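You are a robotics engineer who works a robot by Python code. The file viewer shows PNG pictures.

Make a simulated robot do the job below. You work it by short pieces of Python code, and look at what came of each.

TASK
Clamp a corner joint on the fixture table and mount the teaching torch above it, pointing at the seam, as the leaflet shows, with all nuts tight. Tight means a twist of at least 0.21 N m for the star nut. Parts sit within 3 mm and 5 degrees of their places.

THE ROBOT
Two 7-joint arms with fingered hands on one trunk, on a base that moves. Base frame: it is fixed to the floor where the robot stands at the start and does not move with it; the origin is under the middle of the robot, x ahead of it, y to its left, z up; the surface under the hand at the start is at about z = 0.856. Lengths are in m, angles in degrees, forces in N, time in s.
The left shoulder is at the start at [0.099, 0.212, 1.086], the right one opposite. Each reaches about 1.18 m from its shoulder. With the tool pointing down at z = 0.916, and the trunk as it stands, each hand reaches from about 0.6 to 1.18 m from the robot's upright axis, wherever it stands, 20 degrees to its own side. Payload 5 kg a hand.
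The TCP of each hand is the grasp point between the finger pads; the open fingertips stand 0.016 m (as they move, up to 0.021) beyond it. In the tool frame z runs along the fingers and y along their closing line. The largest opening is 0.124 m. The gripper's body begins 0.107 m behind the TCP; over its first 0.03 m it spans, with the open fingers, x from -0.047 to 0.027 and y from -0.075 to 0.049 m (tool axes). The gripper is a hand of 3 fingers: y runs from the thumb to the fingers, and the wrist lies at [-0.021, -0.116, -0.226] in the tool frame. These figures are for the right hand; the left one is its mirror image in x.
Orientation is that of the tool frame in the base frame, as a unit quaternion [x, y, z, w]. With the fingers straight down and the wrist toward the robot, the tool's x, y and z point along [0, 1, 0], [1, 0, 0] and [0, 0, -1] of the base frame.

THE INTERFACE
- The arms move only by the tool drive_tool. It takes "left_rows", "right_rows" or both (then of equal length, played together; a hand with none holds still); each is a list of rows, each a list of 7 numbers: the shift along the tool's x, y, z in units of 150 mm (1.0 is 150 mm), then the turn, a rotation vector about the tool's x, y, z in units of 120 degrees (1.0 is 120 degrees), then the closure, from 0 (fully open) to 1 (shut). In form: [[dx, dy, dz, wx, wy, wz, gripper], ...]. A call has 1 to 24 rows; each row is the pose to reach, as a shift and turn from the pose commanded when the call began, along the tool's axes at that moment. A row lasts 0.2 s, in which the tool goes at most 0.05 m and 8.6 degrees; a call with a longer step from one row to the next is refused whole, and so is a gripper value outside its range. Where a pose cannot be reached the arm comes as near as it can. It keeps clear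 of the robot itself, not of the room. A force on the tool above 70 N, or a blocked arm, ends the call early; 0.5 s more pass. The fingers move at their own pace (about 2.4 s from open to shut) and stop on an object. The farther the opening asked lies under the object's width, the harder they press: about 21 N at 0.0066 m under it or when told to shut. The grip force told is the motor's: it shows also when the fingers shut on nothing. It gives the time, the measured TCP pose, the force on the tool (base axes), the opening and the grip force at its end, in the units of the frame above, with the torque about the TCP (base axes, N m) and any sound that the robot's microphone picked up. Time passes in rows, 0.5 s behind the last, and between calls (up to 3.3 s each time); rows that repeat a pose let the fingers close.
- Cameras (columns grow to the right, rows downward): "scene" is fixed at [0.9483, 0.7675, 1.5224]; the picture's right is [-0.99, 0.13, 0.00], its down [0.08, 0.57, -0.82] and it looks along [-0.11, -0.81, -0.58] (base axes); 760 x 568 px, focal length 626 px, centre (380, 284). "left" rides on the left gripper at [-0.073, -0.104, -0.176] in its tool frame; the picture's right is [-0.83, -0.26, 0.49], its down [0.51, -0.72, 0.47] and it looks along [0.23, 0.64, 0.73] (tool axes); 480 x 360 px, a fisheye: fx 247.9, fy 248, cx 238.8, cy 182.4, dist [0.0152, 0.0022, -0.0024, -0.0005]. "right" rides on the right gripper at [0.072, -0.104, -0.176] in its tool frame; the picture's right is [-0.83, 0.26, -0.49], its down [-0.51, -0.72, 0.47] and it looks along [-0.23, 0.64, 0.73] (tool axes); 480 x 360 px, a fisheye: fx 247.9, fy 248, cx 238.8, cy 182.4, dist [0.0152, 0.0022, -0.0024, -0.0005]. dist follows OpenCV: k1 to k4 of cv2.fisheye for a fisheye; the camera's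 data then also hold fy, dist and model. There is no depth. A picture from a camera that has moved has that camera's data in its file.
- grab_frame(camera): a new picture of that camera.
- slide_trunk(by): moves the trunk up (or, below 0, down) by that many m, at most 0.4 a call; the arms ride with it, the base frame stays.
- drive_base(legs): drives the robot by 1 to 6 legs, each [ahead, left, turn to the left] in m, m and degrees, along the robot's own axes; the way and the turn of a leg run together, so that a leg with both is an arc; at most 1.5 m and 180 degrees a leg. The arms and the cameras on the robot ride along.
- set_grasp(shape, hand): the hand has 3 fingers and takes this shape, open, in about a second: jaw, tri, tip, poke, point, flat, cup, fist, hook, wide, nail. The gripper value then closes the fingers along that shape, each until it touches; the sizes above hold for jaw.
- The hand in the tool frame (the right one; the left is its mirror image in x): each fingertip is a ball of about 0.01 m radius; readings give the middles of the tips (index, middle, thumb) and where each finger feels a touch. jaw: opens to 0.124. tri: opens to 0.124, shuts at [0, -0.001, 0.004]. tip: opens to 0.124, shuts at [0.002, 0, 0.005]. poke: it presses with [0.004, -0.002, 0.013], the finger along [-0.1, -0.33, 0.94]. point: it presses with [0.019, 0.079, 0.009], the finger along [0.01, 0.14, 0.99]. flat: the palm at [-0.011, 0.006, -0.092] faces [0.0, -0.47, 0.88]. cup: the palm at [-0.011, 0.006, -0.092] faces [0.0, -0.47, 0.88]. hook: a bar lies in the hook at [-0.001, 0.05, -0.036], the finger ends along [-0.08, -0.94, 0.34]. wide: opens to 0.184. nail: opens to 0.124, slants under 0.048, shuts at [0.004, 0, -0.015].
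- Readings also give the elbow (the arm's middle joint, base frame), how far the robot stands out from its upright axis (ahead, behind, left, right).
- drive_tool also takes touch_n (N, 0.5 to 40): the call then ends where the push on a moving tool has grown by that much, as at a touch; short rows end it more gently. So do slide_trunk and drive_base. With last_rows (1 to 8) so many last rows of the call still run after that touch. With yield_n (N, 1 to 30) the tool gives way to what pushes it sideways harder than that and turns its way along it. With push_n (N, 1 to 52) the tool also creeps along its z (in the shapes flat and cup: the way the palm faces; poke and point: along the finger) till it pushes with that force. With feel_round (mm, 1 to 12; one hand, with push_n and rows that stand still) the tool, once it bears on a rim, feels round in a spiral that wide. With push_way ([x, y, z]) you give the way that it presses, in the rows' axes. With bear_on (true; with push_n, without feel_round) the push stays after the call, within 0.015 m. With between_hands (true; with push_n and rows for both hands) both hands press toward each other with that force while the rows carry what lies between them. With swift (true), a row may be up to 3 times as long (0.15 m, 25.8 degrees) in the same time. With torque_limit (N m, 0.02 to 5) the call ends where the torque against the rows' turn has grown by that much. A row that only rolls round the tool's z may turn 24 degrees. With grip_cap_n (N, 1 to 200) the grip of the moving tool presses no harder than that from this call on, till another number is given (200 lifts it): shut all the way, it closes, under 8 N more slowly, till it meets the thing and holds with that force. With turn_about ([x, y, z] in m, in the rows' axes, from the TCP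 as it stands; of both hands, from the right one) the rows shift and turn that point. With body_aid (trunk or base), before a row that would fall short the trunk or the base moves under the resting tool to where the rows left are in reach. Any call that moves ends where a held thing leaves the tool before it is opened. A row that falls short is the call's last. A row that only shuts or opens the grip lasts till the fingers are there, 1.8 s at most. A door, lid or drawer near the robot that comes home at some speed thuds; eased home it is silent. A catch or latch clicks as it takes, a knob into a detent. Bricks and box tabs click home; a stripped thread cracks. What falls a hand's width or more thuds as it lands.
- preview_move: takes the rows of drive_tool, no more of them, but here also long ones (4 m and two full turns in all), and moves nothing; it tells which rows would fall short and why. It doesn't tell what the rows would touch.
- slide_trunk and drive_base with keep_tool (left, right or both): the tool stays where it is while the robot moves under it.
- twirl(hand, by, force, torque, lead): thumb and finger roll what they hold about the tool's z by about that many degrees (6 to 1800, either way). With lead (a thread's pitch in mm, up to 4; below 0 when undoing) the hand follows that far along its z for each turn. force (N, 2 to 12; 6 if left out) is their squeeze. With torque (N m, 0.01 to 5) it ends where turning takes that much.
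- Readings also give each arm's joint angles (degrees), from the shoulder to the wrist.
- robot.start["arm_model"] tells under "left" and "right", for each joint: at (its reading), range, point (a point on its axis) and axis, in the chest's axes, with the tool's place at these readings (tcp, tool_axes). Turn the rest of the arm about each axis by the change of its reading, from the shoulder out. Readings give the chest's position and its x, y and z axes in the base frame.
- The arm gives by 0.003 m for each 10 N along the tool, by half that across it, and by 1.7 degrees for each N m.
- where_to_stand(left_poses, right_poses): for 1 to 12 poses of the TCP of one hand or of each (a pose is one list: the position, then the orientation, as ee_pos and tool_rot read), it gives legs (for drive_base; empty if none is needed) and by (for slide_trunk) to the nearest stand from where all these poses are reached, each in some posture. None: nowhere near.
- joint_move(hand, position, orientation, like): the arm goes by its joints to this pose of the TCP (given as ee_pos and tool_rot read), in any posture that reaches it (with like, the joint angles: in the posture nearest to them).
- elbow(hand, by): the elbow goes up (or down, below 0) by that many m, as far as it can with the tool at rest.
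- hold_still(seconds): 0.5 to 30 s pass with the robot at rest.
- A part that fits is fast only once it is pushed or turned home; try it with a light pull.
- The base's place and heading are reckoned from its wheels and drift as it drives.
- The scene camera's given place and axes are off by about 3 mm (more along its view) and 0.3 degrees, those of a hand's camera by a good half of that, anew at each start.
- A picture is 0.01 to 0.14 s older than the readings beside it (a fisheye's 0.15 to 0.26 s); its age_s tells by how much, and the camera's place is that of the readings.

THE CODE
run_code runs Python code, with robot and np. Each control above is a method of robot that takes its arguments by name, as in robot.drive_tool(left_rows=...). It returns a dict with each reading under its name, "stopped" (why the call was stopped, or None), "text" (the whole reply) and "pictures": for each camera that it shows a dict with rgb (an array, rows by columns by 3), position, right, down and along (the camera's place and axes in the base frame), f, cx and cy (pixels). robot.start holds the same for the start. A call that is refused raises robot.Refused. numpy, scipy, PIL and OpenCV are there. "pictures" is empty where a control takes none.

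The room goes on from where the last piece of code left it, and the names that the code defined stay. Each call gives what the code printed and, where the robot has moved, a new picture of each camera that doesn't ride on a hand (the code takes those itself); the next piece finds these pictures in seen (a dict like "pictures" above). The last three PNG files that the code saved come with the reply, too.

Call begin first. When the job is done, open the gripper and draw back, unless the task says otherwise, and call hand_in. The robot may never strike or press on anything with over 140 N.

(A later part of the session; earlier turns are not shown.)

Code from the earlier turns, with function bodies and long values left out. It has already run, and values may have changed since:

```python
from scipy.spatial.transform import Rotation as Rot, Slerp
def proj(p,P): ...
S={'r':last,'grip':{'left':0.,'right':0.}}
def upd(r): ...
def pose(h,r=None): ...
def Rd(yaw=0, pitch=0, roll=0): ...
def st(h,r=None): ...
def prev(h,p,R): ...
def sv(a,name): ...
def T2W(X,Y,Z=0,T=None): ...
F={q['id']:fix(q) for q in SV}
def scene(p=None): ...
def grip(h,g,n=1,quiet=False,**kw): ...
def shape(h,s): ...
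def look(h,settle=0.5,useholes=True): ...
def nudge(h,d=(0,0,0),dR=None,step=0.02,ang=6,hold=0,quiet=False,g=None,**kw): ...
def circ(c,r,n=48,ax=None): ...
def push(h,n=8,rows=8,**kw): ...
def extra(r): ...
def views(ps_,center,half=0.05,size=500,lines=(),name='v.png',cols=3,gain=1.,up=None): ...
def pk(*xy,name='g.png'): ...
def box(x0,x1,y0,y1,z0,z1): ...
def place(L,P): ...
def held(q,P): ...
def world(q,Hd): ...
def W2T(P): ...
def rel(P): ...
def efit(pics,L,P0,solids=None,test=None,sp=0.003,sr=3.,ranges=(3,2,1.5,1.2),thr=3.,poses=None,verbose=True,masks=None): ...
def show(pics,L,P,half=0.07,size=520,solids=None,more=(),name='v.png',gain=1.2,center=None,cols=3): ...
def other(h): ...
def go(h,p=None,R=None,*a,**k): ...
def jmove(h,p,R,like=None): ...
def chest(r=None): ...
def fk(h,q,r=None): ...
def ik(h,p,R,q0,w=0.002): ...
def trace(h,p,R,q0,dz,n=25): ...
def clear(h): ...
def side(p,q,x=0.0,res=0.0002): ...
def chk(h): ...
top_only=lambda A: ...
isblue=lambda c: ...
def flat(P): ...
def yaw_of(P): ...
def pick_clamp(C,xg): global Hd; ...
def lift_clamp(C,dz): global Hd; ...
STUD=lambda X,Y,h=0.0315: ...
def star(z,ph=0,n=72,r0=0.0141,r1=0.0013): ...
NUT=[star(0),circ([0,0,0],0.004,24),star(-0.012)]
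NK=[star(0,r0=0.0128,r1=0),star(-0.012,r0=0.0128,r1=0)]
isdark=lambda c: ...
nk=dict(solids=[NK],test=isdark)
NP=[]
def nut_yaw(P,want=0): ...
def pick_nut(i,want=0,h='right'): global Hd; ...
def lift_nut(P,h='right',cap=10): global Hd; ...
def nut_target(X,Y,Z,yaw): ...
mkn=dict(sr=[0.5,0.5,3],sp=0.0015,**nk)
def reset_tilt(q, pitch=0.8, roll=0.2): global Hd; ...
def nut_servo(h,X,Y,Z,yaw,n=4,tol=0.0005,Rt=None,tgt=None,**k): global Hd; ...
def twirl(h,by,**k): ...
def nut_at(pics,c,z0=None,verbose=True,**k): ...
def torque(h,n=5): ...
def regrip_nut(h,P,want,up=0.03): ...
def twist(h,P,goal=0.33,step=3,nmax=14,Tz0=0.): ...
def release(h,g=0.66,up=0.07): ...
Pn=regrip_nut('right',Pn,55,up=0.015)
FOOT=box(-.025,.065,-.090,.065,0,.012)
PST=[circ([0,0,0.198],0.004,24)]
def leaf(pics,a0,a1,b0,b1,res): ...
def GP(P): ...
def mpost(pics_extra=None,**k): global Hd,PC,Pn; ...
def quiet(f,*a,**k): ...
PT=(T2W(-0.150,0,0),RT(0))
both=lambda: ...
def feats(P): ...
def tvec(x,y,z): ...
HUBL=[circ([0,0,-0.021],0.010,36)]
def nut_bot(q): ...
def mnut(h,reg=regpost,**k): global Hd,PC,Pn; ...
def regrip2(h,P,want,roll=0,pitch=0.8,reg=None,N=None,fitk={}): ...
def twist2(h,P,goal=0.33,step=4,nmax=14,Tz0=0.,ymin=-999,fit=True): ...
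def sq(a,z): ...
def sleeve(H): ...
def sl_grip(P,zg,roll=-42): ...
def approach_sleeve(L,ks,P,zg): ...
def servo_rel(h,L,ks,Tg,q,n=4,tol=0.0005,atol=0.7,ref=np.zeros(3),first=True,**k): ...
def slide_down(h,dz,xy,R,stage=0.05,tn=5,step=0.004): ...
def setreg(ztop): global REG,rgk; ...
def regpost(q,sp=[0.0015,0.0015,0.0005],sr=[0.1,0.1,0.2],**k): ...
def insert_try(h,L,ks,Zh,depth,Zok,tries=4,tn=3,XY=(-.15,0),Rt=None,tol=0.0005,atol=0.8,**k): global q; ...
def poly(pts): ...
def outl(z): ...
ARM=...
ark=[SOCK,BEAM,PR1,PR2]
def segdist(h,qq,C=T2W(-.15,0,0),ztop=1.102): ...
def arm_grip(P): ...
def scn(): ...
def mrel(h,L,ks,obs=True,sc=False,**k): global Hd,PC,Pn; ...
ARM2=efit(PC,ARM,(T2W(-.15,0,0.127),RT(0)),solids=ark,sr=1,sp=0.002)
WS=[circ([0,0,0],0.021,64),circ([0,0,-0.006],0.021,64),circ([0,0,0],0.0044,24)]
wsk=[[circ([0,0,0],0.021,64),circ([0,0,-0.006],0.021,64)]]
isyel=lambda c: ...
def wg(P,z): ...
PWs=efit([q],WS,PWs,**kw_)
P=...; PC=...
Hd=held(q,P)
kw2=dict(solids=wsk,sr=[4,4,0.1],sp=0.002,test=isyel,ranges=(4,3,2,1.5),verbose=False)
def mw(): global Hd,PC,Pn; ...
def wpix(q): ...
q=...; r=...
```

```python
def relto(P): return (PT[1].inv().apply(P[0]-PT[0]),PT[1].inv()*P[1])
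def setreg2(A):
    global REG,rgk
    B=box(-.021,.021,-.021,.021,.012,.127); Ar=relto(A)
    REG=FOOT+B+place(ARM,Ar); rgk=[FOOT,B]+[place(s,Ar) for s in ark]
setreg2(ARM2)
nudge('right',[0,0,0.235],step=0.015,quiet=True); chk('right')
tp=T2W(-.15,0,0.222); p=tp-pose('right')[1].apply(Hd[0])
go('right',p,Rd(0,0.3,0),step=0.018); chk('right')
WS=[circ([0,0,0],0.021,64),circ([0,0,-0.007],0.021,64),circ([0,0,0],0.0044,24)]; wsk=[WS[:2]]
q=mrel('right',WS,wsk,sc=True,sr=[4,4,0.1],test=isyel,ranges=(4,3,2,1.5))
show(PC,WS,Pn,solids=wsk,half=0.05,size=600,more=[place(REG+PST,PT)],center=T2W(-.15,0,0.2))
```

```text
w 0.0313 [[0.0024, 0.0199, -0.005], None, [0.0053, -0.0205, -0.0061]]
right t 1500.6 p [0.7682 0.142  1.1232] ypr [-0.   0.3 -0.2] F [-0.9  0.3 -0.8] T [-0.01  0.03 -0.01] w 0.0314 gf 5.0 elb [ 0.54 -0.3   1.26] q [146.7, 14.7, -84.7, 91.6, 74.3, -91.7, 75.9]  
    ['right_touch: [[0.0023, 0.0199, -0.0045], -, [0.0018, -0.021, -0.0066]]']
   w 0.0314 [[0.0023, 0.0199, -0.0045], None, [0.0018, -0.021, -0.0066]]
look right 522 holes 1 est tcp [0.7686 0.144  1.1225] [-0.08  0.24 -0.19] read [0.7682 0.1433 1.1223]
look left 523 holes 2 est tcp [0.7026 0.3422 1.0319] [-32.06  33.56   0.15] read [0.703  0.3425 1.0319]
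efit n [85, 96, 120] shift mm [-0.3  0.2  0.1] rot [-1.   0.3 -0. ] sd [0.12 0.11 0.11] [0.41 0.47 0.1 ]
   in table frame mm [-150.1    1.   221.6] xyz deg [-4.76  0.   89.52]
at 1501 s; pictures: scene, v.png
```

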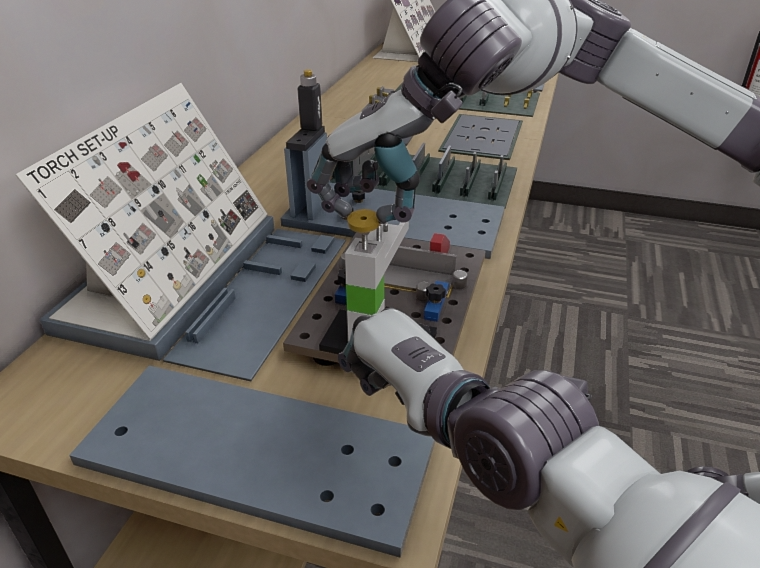

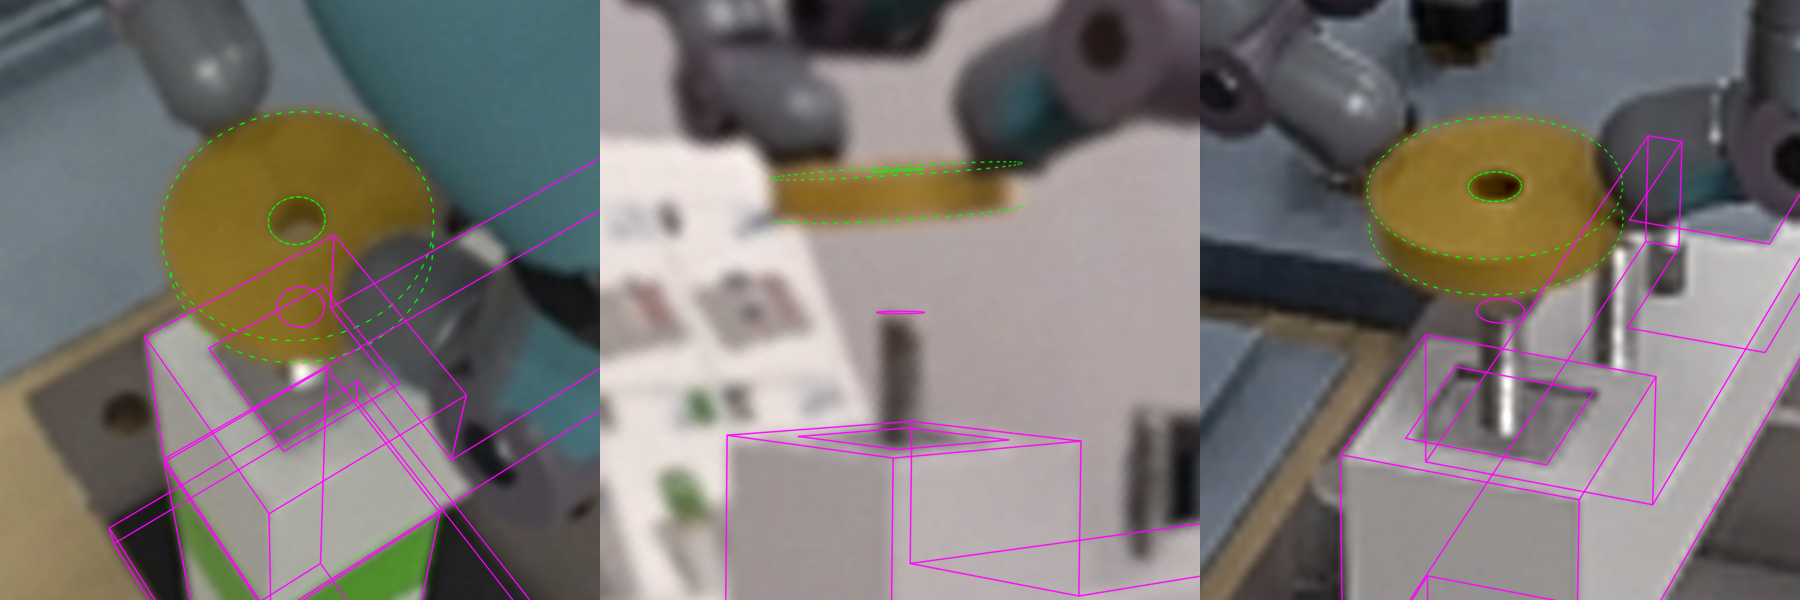

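```python
wk=dict(sc=True,sr=[2,2,0.1],test=isyel,ranges=(3,2,1.5))
Tg=(T2W(-.15,0,0.2065),flat(Pn)[1])
q,e=servo_rel('right',WS,wsk,Tg,q,n=5,tol=0.0004,atol=1.2,ref=np.array([0,0,-0.007]),**wk)
show(PC,WS,Pn,solids=wsk,half=0.04,size=600,more=[place(PST,PT)],center=T2W(-.15,0,0.195))
```

```text
err [ -0.5  -0.9 -15.1] 4.76
look right 524 holes 0 est tcp [0.7656 0.144  1.1066] [-0.12  0.14  4.72] read [0.7661 0.144  1.1075]
look left 525 holes 2 est tcp [0.7026 0.3419 1.0319] [-32.07  33.56   0.16] read [0.7029 0.3421 1.0319]
efit n [91, 97, 121] shift mm [-0.3  0.1  0.7] rot [ 0.7 -0.2 -0. ] sd [0.12 0.11 0.12] [0.45 0.45 0.1 ]
   in table frame mm [-150.8   -1.1  206.4] xyz deg [ 0.83 -0.22 89.63]
   err [0.9 1.1 0.1] 0.86
look right 526 holes 1 est tcp [0.7662 0.1426 1.1074] [-0.12 -0.16  4.1 ] read [0.7657 0.1421 1.108 ]
look left 527 holes 3 est tcp [0.7011 0.342  1.0316] [-32.23  33.48   0.17] read [0.703  0.3423 1.032 ]
efit n [89, 98, 120] shift mm [-0.1 -0.1 -0.3] rot [ 0.4 -1.3 -0. ] sd [0.13 0.1  0.14] [0.5  0.45 0.1 ]
   in table frame mm [-149.2   -1.1  207.1] xyz deg [ 0.56 -1.26 89.66]
   err [-0.7  0.9 -0.6] 1.38
look right 528 holes 1 est tcp [0.7666 0.1428 1.1066] [-0.14 -1.4   3.67] read [0.7663 0.1422 1.106 ]
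look left 529 holes 2 est tcp [0.7026 0.342  1.0319] [-32.06  33.56   0.16] read [0.703  0.3423 1.0319]
efit n [88, 97, 121] shift mm [-0.2 -0.1  0.3] rot [-0.9 -1.3 -0. ] sd [0.12 0.11 0.13] [0.45 0.46 0.1 ]
   in table frame mm [-149.8   -0.9  206.5] xyz deg [-0.71 -1.28 89.66]
   err [-0.3  0.7  0. ] 1.47
look right 530 holes 2 est tcp [0.7666 0.1429 1.1066] [-0.12 -2.56  3.82] read [0.7663 0.1424 1.1075]
look left 531 holes 3 est tcp [0.7011 0.3418 1.0316] [-32.23  33.47   0.17] read [0.7029 0.3422 1.032 ]
efit n [87, 96, 122] shift mm [0.2 0.2 0.1] rot [-0.2  1.4 -0. ] sd [0.12 0.1  0.11] [0.42 0.45 0.1 ]
   in table frame mm [-150.    -0.5  206.3] xyz deg [-0.74  1.27 89.66]
   err [-0.1  0.6  0.2] 1.47
look right 532 holes 1 est tcp [0.767  0.1429 1.1066] [-0.38 -1.51  4.72] read [0.7669 0.1424 1.1065]
look left 533 holes 2 est tcp [0.7025 0.3419 1.032 ] [-32.05  33.49   0.11] read [0.7029 0.3422 1.032 ]
efit n [90, 98, 122] shift mm [0.1 0.  0. ] rot [ 0.3  0.1 -0. ] sd [0.12 0.1  0.12] [0.43 0.43 0.1 ]
   in table frame mm [-149.6    0.1  206.8] xyz deg [ 0.46  0.28 89.4 ]
   err [-0.3 -0.1 -0.3] 0.55
at 1507 s; pictures: scene, v.png
```

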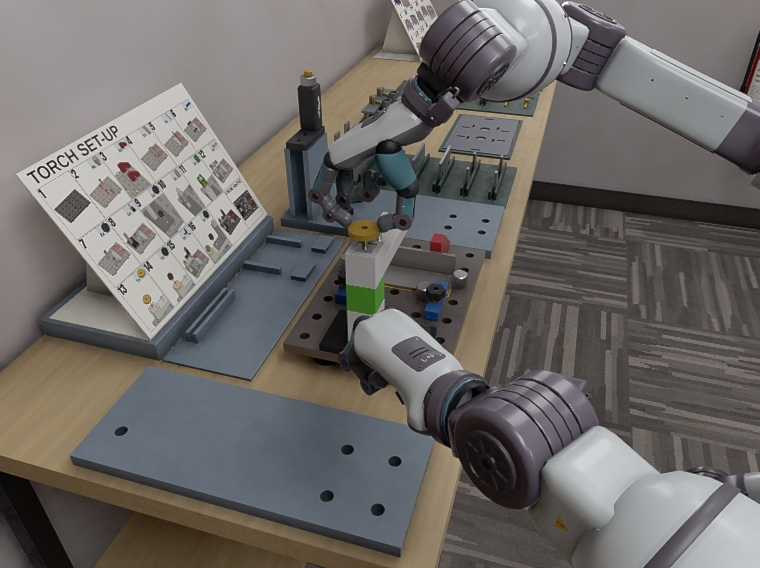

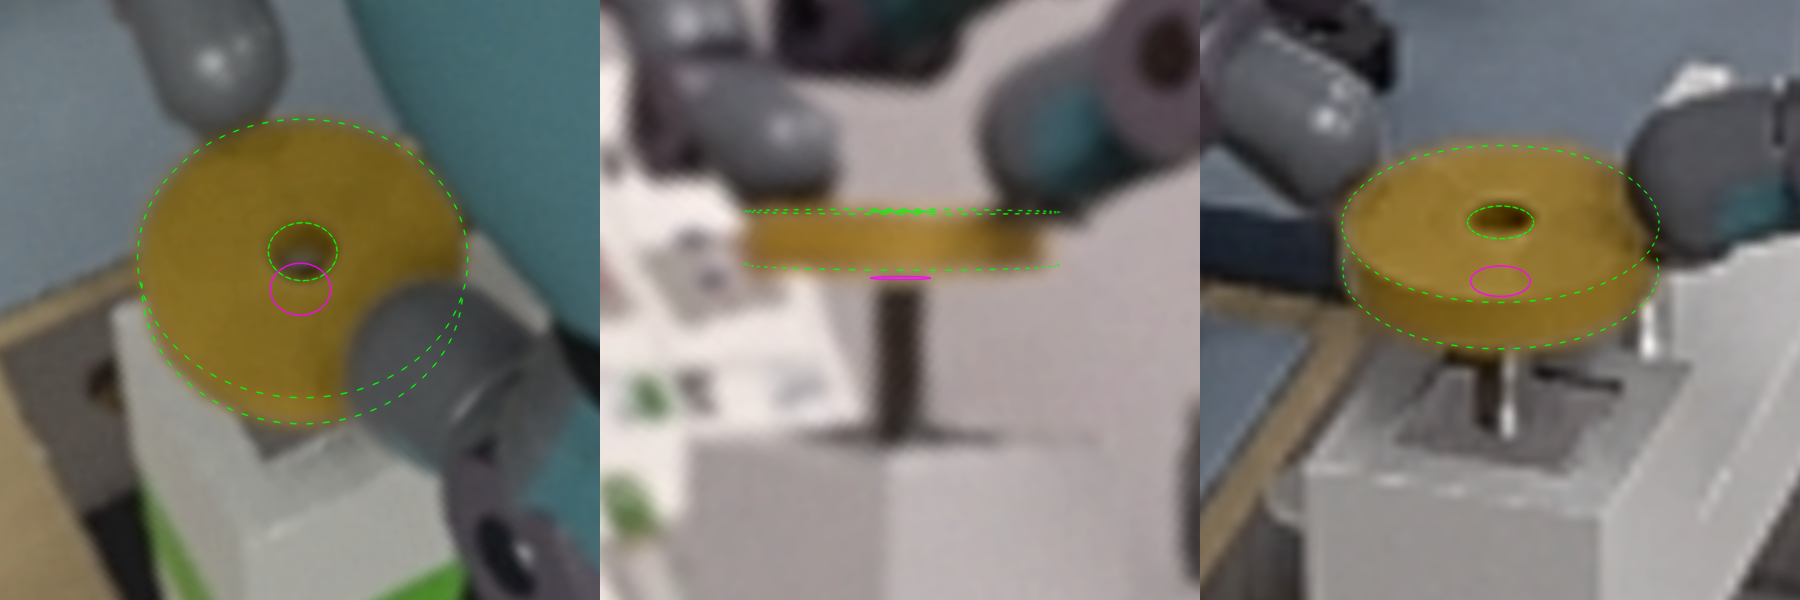

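```python
WS=[circ([0,0,0],0.021,64),circ([0,0,-0.008],0.021,64),circ([0,0,0],0.0044,24)]; wsk=[WS[:2]]
r=nudge('right',[0,0,-0.005],step=0.0007,touch_n=2.0)
q=mrel('right',WS,wsk,**{**wk,'sr':[4,4,0.1]}); print(torque('right',2))
show(PC,WS,Pn,solids=wsk,half=0.04,size=600,more=[place(PST,PT)],center=T2W(-.15,0,0.195))
```

```text
right t 1509.0 p [0.7675 0.1429 1.1028] ypr [-0.2 -1.5  4.7] F [-0.4  0.4 -1.2] T [-0.   -0.02  0.03] w 0.0316 gf 5.3 elb [ 0.54 -0.31  1.24] q [144.3, 16.9, -83.9, 93.7, 74.5, -88.5, 78.7]  
    ['right_touch: [[0.0022, 0.0203, -0.0046], -, [0.0066, -0.0208, -0.0066]]']
look right 534 holes 1 est tcp [0.7674 0.1427 1.1016] [-0.36 -1.46  4.61] read [0.7676 0.1428 1.1023]
look left 535 holes 2 est tcp [0.7026 0.342  1.0319] [-32.05  33.49   0.11] read [0.703  0.3423 1.0319]
efit n [89, 96, 121] shift mm [ 0.2 -0.1 -0.1] rot [-1.6  1.8  0. ] sd [0.12 0.11 0.12] [0.42 0.43 0.1 ]
   in table frame mm [-149.8    0.6  201.6] xyz deg [-1.1   2.03 89.33]
(array([-0.014 , -0.0174, -0.015 ]), array([ 0.5033,  0.3416, -0.85  ]))
at 1511 s; pictures: scene, v.png
```

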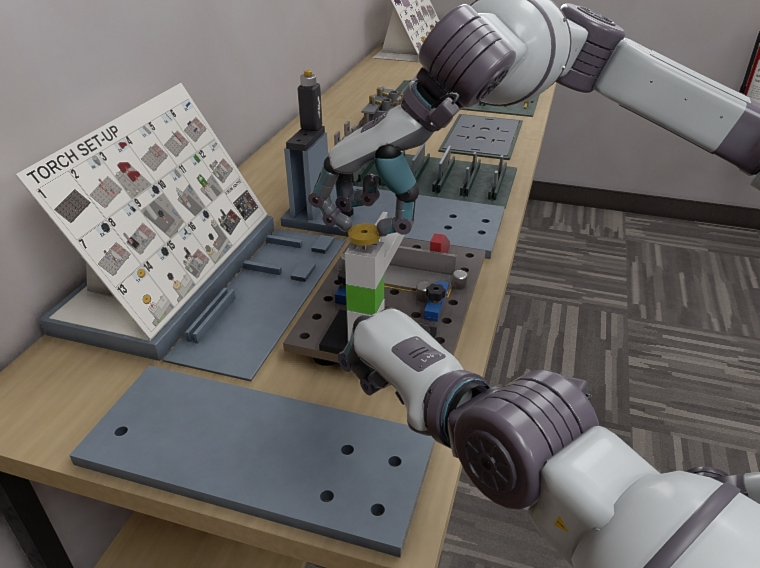

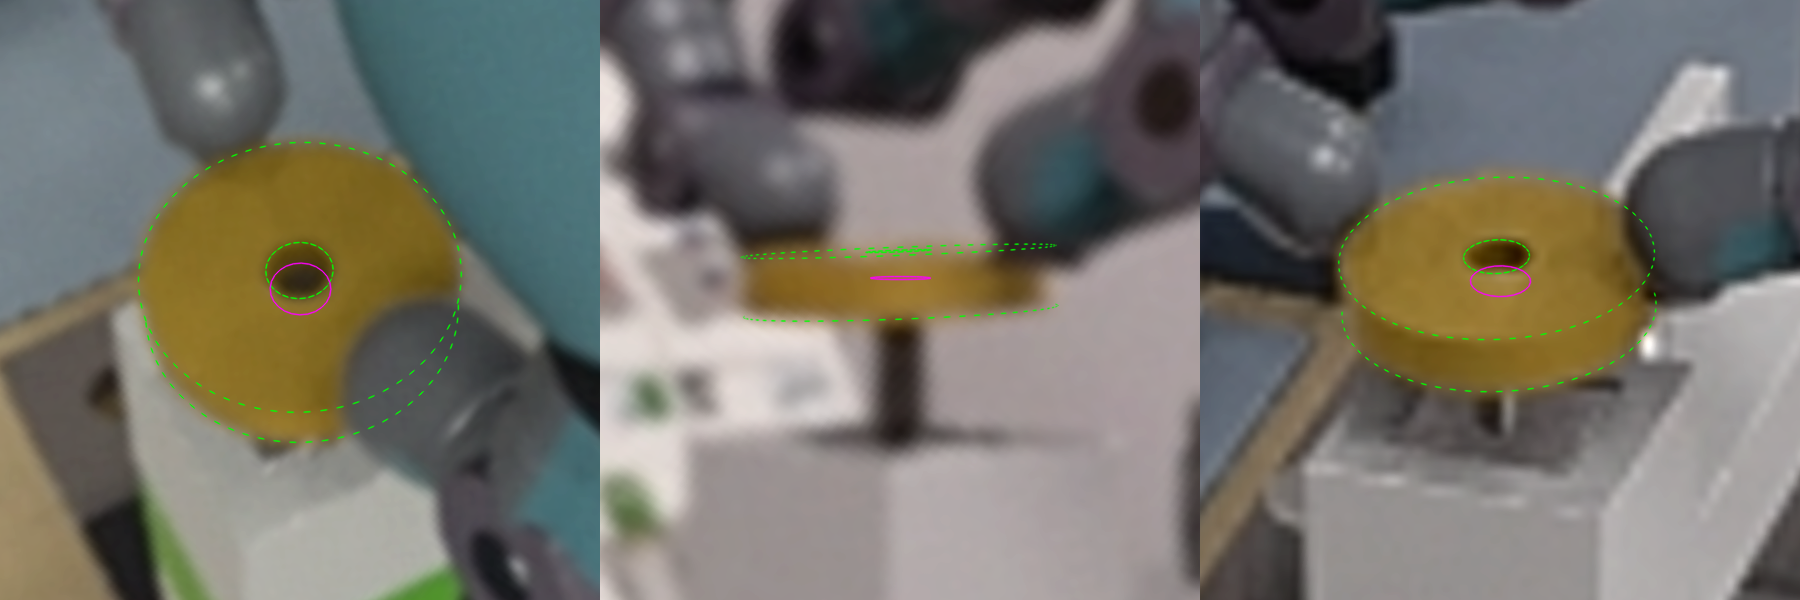

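```python
r=nudge('right',[-0.0003,0.0002,-0.018],step=0.001,touch_n=2.8)
q=mrel('right',WS,wsk,**{**wk,'sr':[4,4,0.1]}); print(torque('right',2))
if W2T(Pn[0])[2]<0.189:
    grip('right',0.55,3,quiet=True); nudge('right',[0,0,0.06],step=0.008,touch_n=4,quiet=True)
    q=regpost(look('right')); PC=[q,regpost(look('left',0)),scn()]
    WS2=efit(PC,WS,(T2W(-.15,0,0.185),Rot.identity()),solids=wsk,sr=[2,2,0.1],sp=0.002,test=isyel); rel(WS2); Pn=WS2
show(PC,WS,Pn,solids=wsk,half=0.04,size=600,more=[place(PST,PT)],center=T2W(-.15,0,0.185))
```

```text
right t 1515.0 p [0.7683 0.1433 1.0849] ypr [-0.2 -1.5  4.6] F [0.  0.  0.7] T [-0.02 -0.01 -0.04] w 0.0311 gf 4.8 elb [ 0.54 -0.32  1.23] q [143.4, 17.2, -84.9, 94.8, 73.5, -87.5, 79.7] STOP: stopped in row 19 (right hand): the force on the tool changed by as much as was asked; the commanded pose now lies on the row's line, as far along as the tool got
    ['right_touch: [[0.0022, 0.02, -0.0061], -, [0.0019, -0.0208, -0.0048]]']
look right 536 holes 1 est tcp [0.7687 0.1433 1.0846] [-0.29 -1.42  4.72] read [0.7683 0.1433 1.0849]
look left 537 holes 3 est tcp [0.7011 0.3419 1.0318] [-32.22  33.44   0.16] read [0.7028 0.3422 1.0321]
efit n [82, 91, 105] shift mm [-0.3 -0.1  0.4] rot [ 2.7  0.1 -0. ] sd [0.13 0.12 0.15] [0.49 0.49 0.1 ]
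   in table frame mm [-149.6    0.5  185.1] xyz deg [ 1.62  2.05 89.47]
(array([ 0.0129, -0.0161, -0.005 ]), array([ 0.576 , -0.1754, -0.05  ]))
look right 538 holes 1 est tcp [0.7662 0.144  1.1449] [-0.38 -1.48  4.76] read [0.7664 0.1437 1.1445]
look left 539 holes 3 est tcp [0.7012 0.3419 1.0317] [-32.22  33.43   0.15] read [0.7029 0.3422 1.032 ]
efit n [78, 83, 108] shift mm [ 0.6 -0.2 -0.1] rot [ 1.1 -0.  -0. ] sd [0.13 0.13 0.14] [0.45 0.47 0.1 ]
   in table frame mm [-149.8    0.6  184.9] xyz deg [ 1.09 -0.02 89.57]
at 1522 s; pictures: scene, v.png
```

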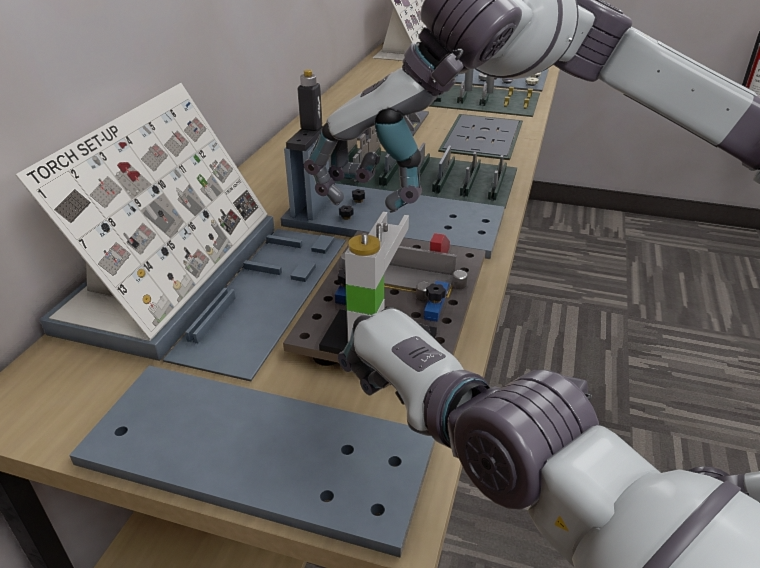

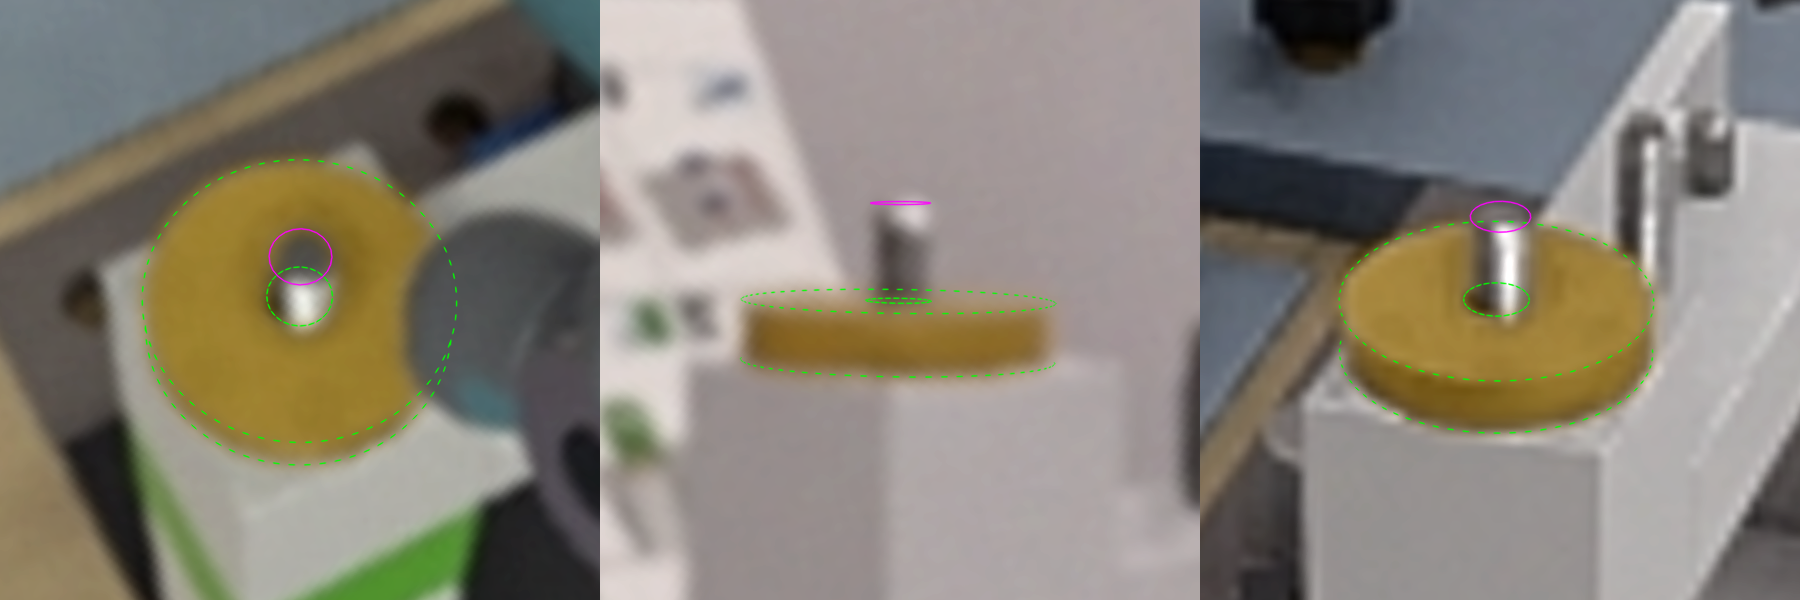

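```python
go('right',[0.76,-0.10,1.15],Rd(0,5),step=0.03,quiet=True)
shape('right','fist')
TV=[]
for p,R in (([0.88,-0.16,1.10],Rd(-45,20)),([0.88,-0.36,1.06],Rd(-5,25)),([0.92,-0.50,1.06],Rd(35,25))):
    t=prev('right',p,R)['text'].split('\n')[0]; print(t[:200])
    go('right',p,R,step=0.03,touch_n=None) if False else go('right',p,R,step=0.03)
    clear('right'); TV.append(look('right'))
views(TV+[scene()],[1.04,-0.32,1.0],half=0.18,size=800,cols=2,gain=1.3)
```

```text
every row is in reach
right t 1528.7 p [ 0.8819 -0.1616  1.0994] ypr [-45.3  20.    0.1] F [-0.5  0.3  0.3] T [ 0.03 -0.01 -0.01] w 0.0002 gf 0.1 elb [ 0.51 -0.42  1.24] q [145.5, 30.4, -95.6, 94.0, 50.7, -107.2, 97.3]  
    right elbow [ 0.51 -0.42  1.24] wrist [ 0.74 -0.04  1.27] lowest over bench 1.159
look right 540 holes 0 est tcp [ 0.8819 -0.1624  1.0989] [-45.29  20.01   0.11] read [ 0.8819 -0.1614  1.0992]
every row is in reach
right t 1531.9 p [ 0.8807 -0.3604  1.0624] ypr [-4.8 24.7  0. ] F [ 0.6  0.9 -0.3] T [ 0.    0.01 -0.01] w 0.0002 gf 0.1 elb [ 0.33 -0.63  1.16] q [143.6, 64.6, -96.7, 105.7, 50.3, -56.6, 58.8]  
    right elbow [ 0.33 -0.63  1.16] wrist [ 0.68 -0.37  1.22] lowest over bench 1.099
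look right 541 holes 0 est tcp [ 0.8809 -0.3602  1.0616] [-4.67 24.73 -0.19] read [ 0.8808 -0.3601  1.0623]
every row is in reach
right t 1534.6 p [ 0.9201 -0.5003  1.0597] ypr [34.7 25.2  0.2] F [0.3 0.3 0.5] T [-0.01  0.   -0.02] w 0.0002 gf 0.1 elb [ 0.33 -0.63  1.12] q [131.9, 64.8, -83.7, 69.0, 124.5, -49.7, -40.8]  
    right elbow [ 0.33 -0.63  1.12] wrist [ 0.77 -0.63  1.21] lowest over bench 1.074
look right 542 holes 1 est tcp [ 0.9201 -0.5     1.0603] [34.69 25.21  0.21] read [ 0.9201 -0.5001  1.0597]
at 1535 s; pictures: scene, v.png
```

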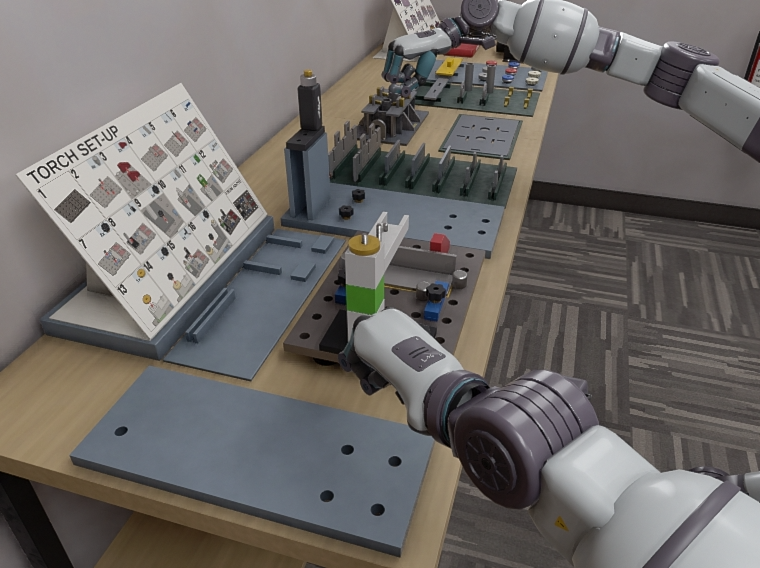

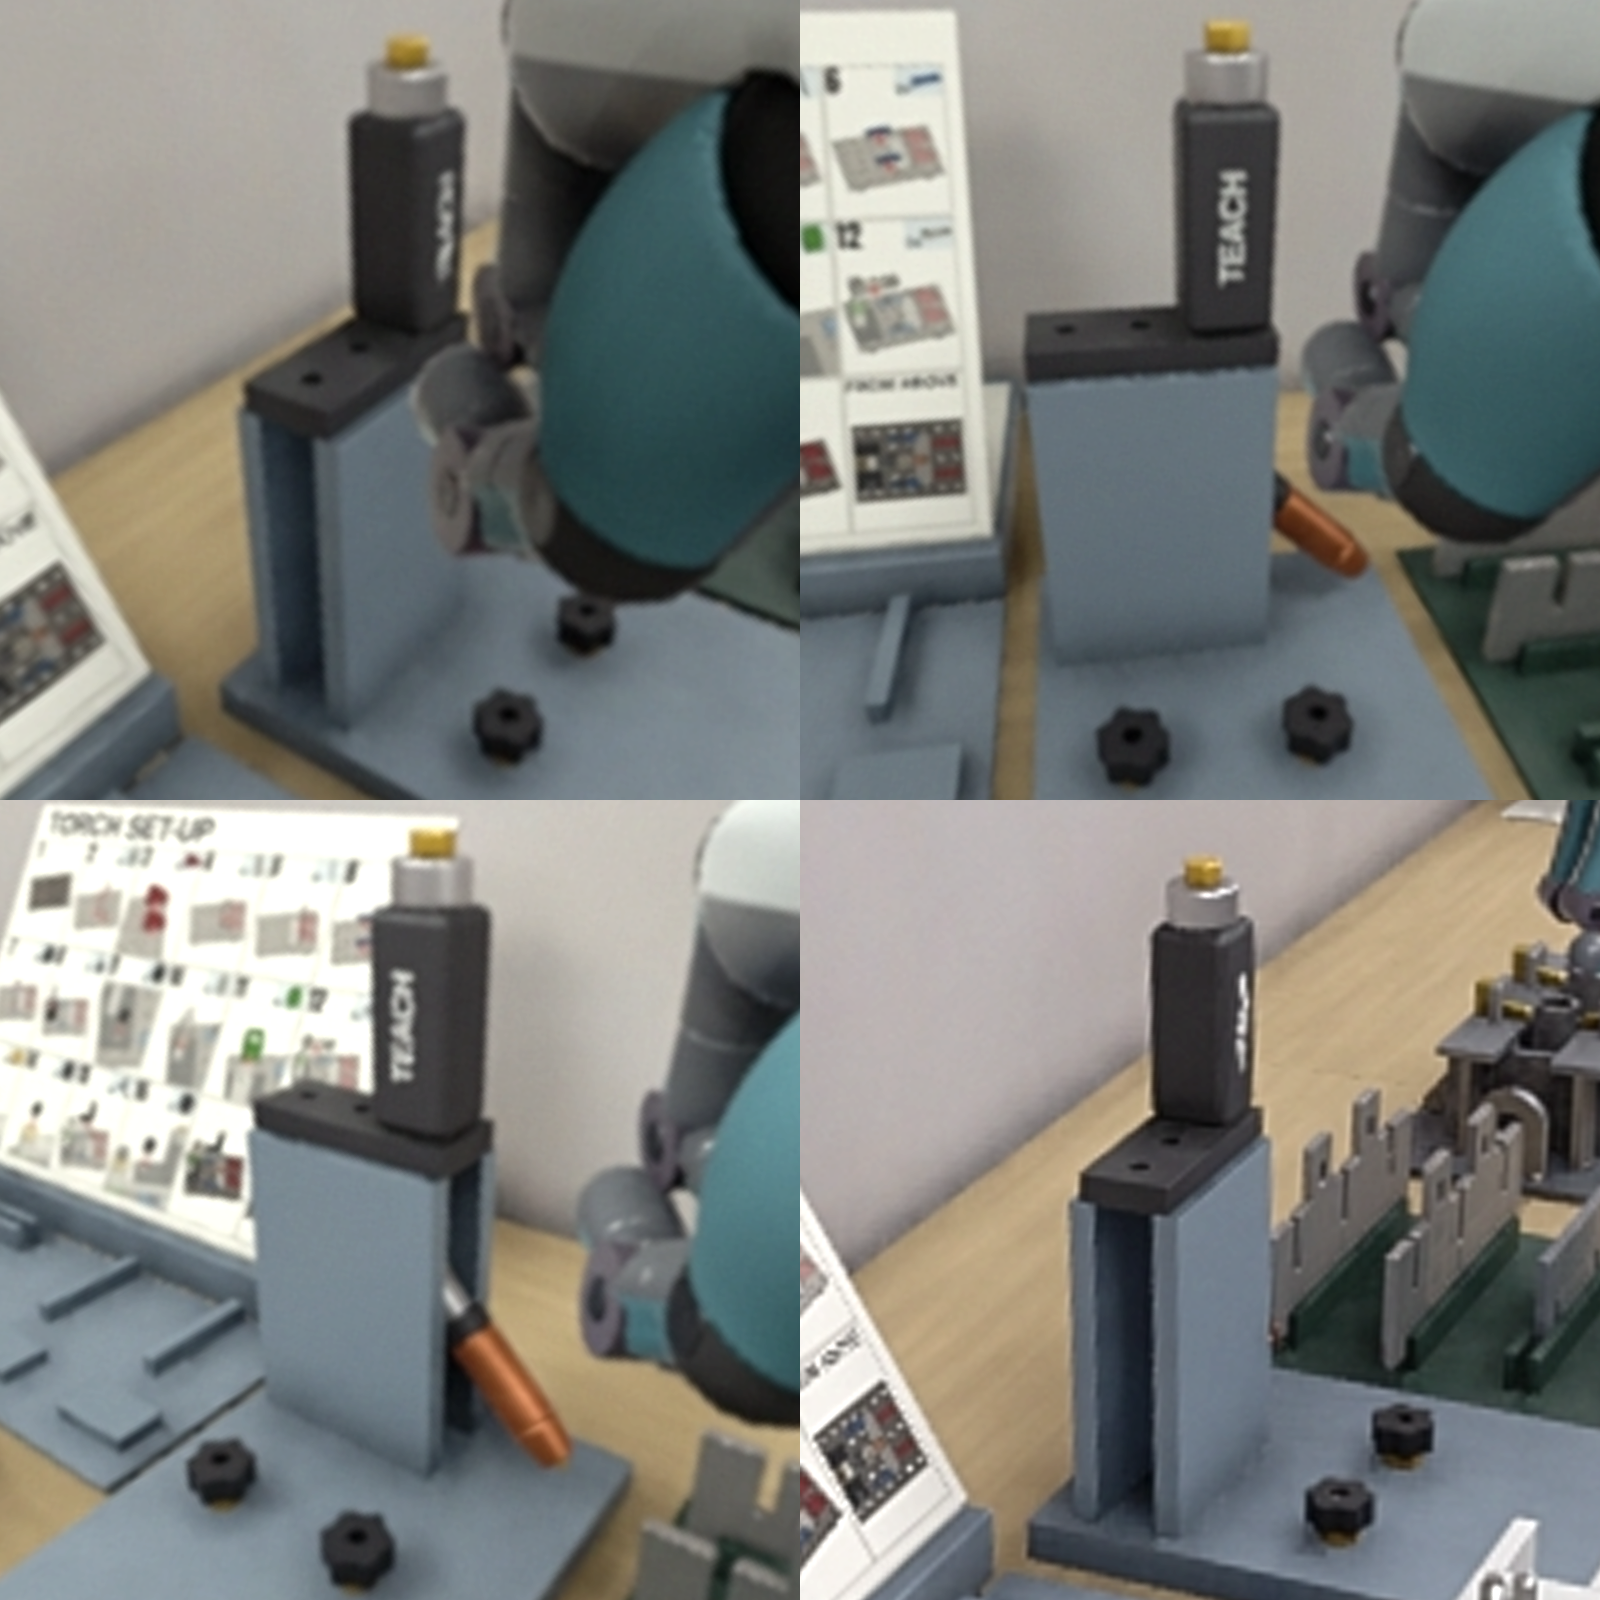

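```python
K={}
for n,pts in dict(hole1=((313,379),(1065,329),(307,1096),(1139,1167)),hole2=((358,347),(1141,325),(362,1108),(1173,1140)),
 top_nl=((327,414),(1026,346),(253,1101),(1169,1186)),top_fl=((246,385),(1026,314),(302,1080),(1080,1175)),top_nr=((1279,336),(444,1152),(1259,1113)),
 bot_nl=((327,439),(1028,378),(253,1126),(1169,1215)),brass=((407,40),(1227,23),(433,831),(1204,862)),tip=((1364,568),(560,1458)),
 noz0=((1281,503),(476,1341)),
 st_nl=((347,728),(1057,665),(266,1393),(1176,1537)),st_nr=((1264,641),(425,1474)),st_top_nl=((339,447),(1027,392),(250,1132),(1174,1220)),
 body_top_nl=((413,122),(1184,110),(372,912),(1219,934)),collar_top=((406,68),(1226,56),(432,862),(1203,886)),
 nut0=((509,713),(1132,735),(224,1458),(1339,1494)),nut1=((587,611),(1318,712),(357,1534),(1403,1418))).items():
    print(n,end=' '); K[n]=pk(*pts,name='v.png')
print([ (P_[0].round(4),round(nut_yaw(P_,0),1)) for P_ in NP])
```

```text
hole1 [ 1.0432 -0.2632  1.0366] miss mm [0.7, 0.5, 0.5, 0.1]
hole2 [ 1.0433 -0.2954  1.0371] miss mm [1.0, 0.6, 1.0, 1.3]
top_nl [ 1.0231 -0.2476  1.0371] miss mm [1.9, 2.0, 0.8, 1.0]
top_fl [ 1.0619 -0.2451  1.0365] miss mm [0.6, 0.8, 0.6, 0.7]
top_nr [ 1.0257 -0.3516  1.0349] miss mm [0.9, 1.0, 1.9]
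bot_nl [ 1.0229 -0.247   1.0245] miss mm [0.6, 0.6, 0.4, 1.1]
brass [ 1.0441 -0.3313  1.1539] miss mm [0.9, 0.8, 1.0, 0.9]
tip [ 1.0416 -0.4073  0.8933] miss mm [1.7, 1.7]
noz0 [ 1.0426 -0.3608  0.9382] miss mm [0.8, 0.8]
st_nl [ 1.0185 -0.2457  0.8707] miss mm [0.3, 1.7, 2.1, 0.5]
st_nr [ 1.0188 -0.3496  0.8709] miss mm [1.0, 1.0]
st_top_nl [ 1.0193 -0.2474  1.0218] miss mm [0.9, 1.5, 1.4, 0.4]
body_top_nl [ 1.0293 -0.3138  1.1271] miss mm [0.9, 1.2, 1.6, 1.6]
collar_top [ 1.0444 -0.331   1.1431] miss mm [0.5, 0.6, 0.8, 0.8]
nut0 [ 0.9556 -0.2799  0.8892] miss mm [0.5, 0.9, 1.9, 0.9]
nut1 [ 0.955  -0.3589  0.89  ] miss mm [1.1, 0.3, 1.5, 0.8]
[(array([ 0.9562, -0.2794,  0.8882]), np.float64(-15.4)), (array([ 0.9556, -0.3596,  0.8889]), np.float64(27.0)), (array([ 0.8894, -0.3506,  0.8888]), np.float64(-6.4)), (array([ 0.8227, -0.3704,  0.889 ]), np.float64(27.8)), (array([ 0.7148, -0.4089,  0.8892]), np.float64(-1.6))]
at 1535 s; pictures: none, as the robot has not moved
```

```python
q0=np.array(S['r']['right_joint angles'],float)
for roll in (0,-8,-15):
    for z in (0.96,0.8915):
        qq,e=ik('right',np.array([0.9556,-0.36,z]),Rd(87,0.8,roll),q0); pts=fk('right',qq)[2]; print(roll,z,qq.round(0),round(e,4),pts[3].round(2),pts[5].round(3))
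    print(prev('right',[0.9556,-0.36,0.8915],Rd(87,0.8,roll))['text'].split('\n')[0][:400])
sv(TV[2]['rgb'],'r.png')
```

```text
0 0.96 [131.  28. -87.  24. 124. -96. -87.] 0.0 [ 0.54 -0.41  1.14] [ 0.971 -0.48   1.184]
0 0.8915 [126.  30. -87.  27. 125. -92. -89.] 0.0 [ 0.53 -0.42  1.1 ] [ 0.971 -0.48   1.115]
every row is in reach
-8 0.96 [131.  38. -86.  42. 124. -85. -85.] 0.0 [ 0.5  -0.47  1.13] [ 0.939 -0.478  1.185]
-8 0.8915 [126.  39. -86.  44. 124. -81. -87.] 0.0 [ 0.5  -0.48  1.1 ] [ 0.939 -0.478  1.116]
every row is in reach
-15 0.96 [130.  43. -86.  52. 123. -77. -85.] 0.0 [ 0.47 -0.51  1.12] [ 0.912 -0.477  1.182]
-15 0.8915 [125.  44. -86.  54. 123. -73. -87.] 0.0 [ 0.47 -0.52  1.09] [ 0.912 -0.477  1.113]
every row is in reach
at 1535 s; pictures: scene, r.png
```

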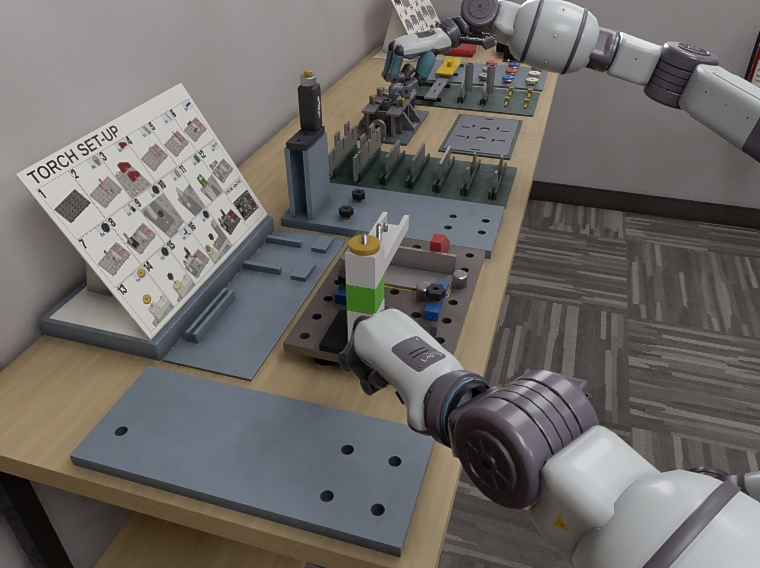

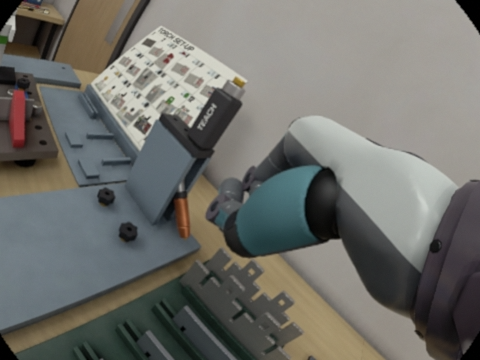

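```python
def pick_nut2(P,yaw,roll,via):
    global Hd
    h='right'; Rg=Rd(yaw,0.8,roll)
    def G(P):
        g=P[0]-Rg.apply([0.001,-0.001,0.0045]); g[2]=0.8915; return g
    go(h,via,Rg,step=0.03,quiet=True)
    if S['r'][h+'_shape']!='tip': shape(h,'tip')
    grip(h,0.66,2,quiet=True)
    r=go(h,G(P)+[0,0,0.055],Rg,step=0.01,touch_n=4); clear(h)
    if r['stopped']: return P,None
    k=dict(sr=[0.2,0.2,4],sp=[0.002,0.002,0.0003],verbose=False,**nk)
    for dz in (0.02,0,0):
        q=look(h); P=efit([q],NUT,P,**k); e=G(P)+[0,0,dz]-q['ep']; print('  e',e,'valley yaw',nut_yaw(P,yaw))
        if dz==0 and np.abs(e).max()<0.0011: break
        r=nudge(h,np.where(abs(e)<0.003,0.8*e,e),dR=Rg*q['eR'].inv(),step=0.003,touch_n=3,quiet=True)
        if r['stopped']: break
    q=look(h); P=efit([q],NUT,P,**k); print('err',G(P)-q['ep']); Hd=held(q,P); print('nut top in tool',Hd[0])
    show([q,scene()],NUT,P,solids=[NK],half=0.06,gain=1.8,size=600)
    return P,q
P,q=pick_nut2(NP[1],87,-5,[0.90,-0.38,1.0])
```

```text
right t 1546.0 p [ 0.9557 -0.3589  0.9442] ypr [87.1  0.4 -4.9] F [ 0.6 -0.9 -0.6] T [ 0.03 -0.03  0.  ] w 0.0423 gf 0.0 elb [ 0.51 -0.45  1.13] q [128.5, 34.6, -84.3, 36.6, 122.4, -88.4, -85.3]  
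    right elbow [ 0.51 -0.45  1.12] wrist [ 0.95 -0.48  1.17] lowest over bench 1.051
look right 543 holes 2 est tcp [ 0.9554 -0.3577  0.9439] [87.13  0.4  -4.77] read [ 0.9558 -0.3584  0.944 ]
  e [ 0.0017 -0.0017 -0.0324] valley yaw 87.24765334883772
look right 544 holes 1 est tcp [ 0.9577 -0.3586  0.9118] [87.    0.87 -4.77] read [ 0.9575 -0.3587  0.9124]
  e [-0.0002 -0.0003 -0.0203] valley yaw 88.59251167608528
look right 545 holes 1 est tcp [ 0.9576 -0.3581  0.8919] [86.52  1.12 -5.28] read [ 0.9574 -0.3577  0.8919]
  e [-0.0007 -0.0013 -0.0004] valley yaw 87.70288293905791
look right 546 holes 0 est tcp [ 0.9578 -0.3584  0.8915] [87.12  0.56 -5.03] read [ 0.9572 -0.3584  0.8917]
err [-0.0004 -0.0007  0.    ]
nut top in tool [ 0.0011 -0.0017  0.0017]
at 1553 s; pictures: scene, v.png
```

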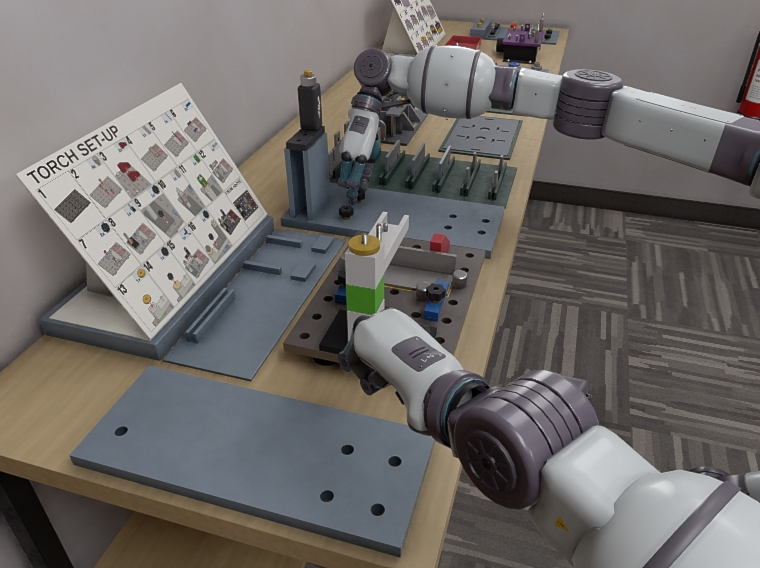

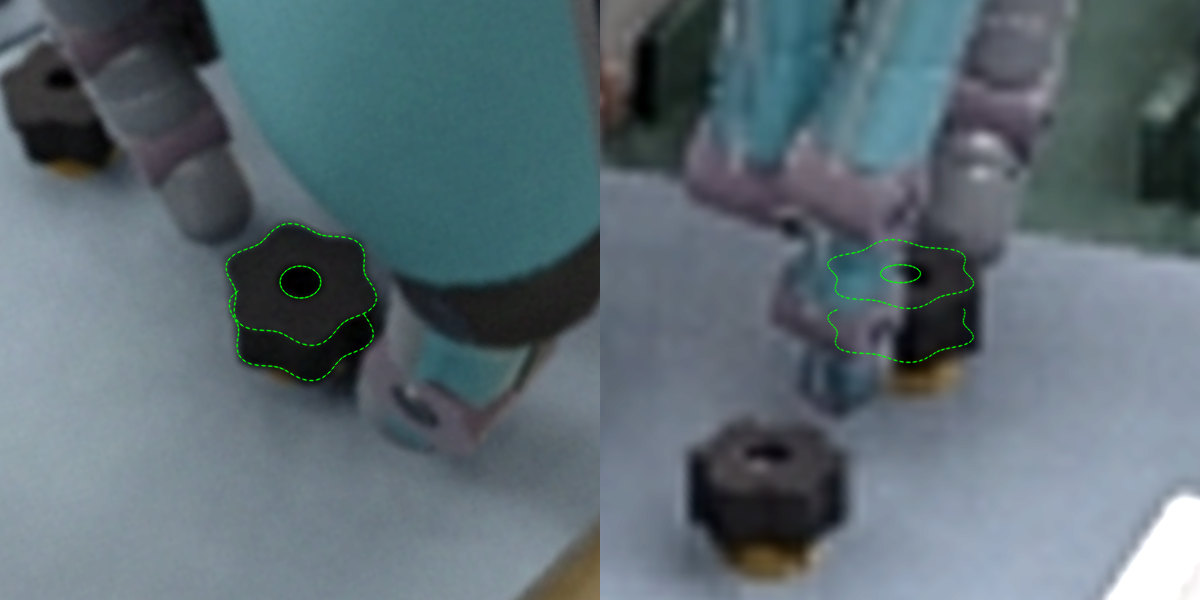

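```python
r=grip('right',1.0,4,grip_cap_n=10)
q=look('right'); P=efit([q],NUT,P,sr=[1,1,5],sp=[0.002,0.002,0.0005],**nk); Hd=held(q,P); print('nut top in tool',Hd[0])
nudge('right',[0,0,0.015],step=0.003,quiet=True); nudge('right',[-0.05,0,0.09],step=0.015,quiet=True); chk('right')
go('right',[0.82,-0.25,1.15],Rd(45,0.6,-5),step=0.03,quiet=True)
go('right',T2W(-.15,0,0.250),Rd(0,0.6,-5),step=0.03); chk('right')
Bn=box(-.021,.021,-.021,.021,.012,.127)
def mnut3(h,**k):
    global Hd,Pn,PC
    q=regpost(look(h)); PC=[q,regpost(look(other(h),0)),scn()]
    Pn=efit(PC,NUT,world(q,Hd),**{**mkn,'sr':[1.5,1.5,3],'sp':0.002,'ranges':(4,3,2,1.5,1.2),**k}); rel(Pn); Hd=held(q,Pn); return q
q=mnut3('right'); print(Hd[0])
show(PC,NUT+HUBL,Pn,solids=[NK],half=0.05,size=600,gain=1.6,more=[place(PST,PT)],center=T2W(-.15,0,0.22))
```

```text
right t 1555.1 p [ 0.9571 -0.3584  0.8915] ypr [87.2  0.5 -5.1] F [-0.1  0.   0.8] T [-0.   -0.01  0.04] w 0.0281 gf 9.8 elb [ 0.51 -0.45  1.1 ] q [125.8, 35.1, -86.9, 37.3, 124.6, -84.7, -87.7]  
   tips [[0.0017, 0.0236, 0.0047], [-0.0135, -0.0048, -0.0689], [-0.0001, -0.0237, 0.0027]] ['right_touch: [[0.0026, 0.016, 0.0049], -, [0.0018, -0.0157, 0.0033]]']
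look right 547 holes 1 est tcp [ 0.9577 -0.3585  0.8914] [87.11  0.56 -5.03] read [ 0.9571 -0.3584  0.8916]
efit n [123] shift mm [-1.   0.5  0.3] rot [-0.1 -0.6 -0.9] sd [0.26 0.32 0.46] [0.72 0.67 1.08]
nut top in tool [ 0.0022 -0.0012  0.0012]
   w 0.0281 [[0.003, 0.0157, 0.0051], None, [0.0021, -0.0161, 0.0024]]
right t 1565.6 p [0.7652 0.1461 1.1494] ypr [-0.1  0.4 -5.4] F [0.  0.  0.7] T [-0.   -0.02 -0.02] w 0.0271 gf 10.2 elb [ 0.52 -0.28  1.32] q [152.7, 12.0, -90.7, 88.3, 79.0, -91.0, 73.5]  
    ['right_touch: [[0.0031, 0.0159, 0.0047], -, [0.0033, -0.016, 0.003]]']
   w 0.0271 [[0.0031, 0.0159, 0.0047], None, [0.0033, -0.016, 0.003]]
look right 548 holes 1 est tcp [0.7649 0.1463 1.1491] [-0.04  0.39 -5.29] read [0.7649 0.1459 1.1496]
look left 549 holes 3 est tcp [0.7014 0.3416 1.0316] [-32.23  33.43   0.17] read [0.7029 0.3422 1.032 ]
efit n [114, 91, 137] shift mm [ 0.3 -0.1 -0.8] rot [ 1.3 -1.   0.1] sd [0.13 0.13 0.13] [0.54 0.57 0.93]
   in table frame mm [-150.    -1.2  241.8] xyz deg [ 1.2   0.31 -0.12]
[ 0.002 -0.001  0.002]
at 1566 s; pictures: scene, v.png
```

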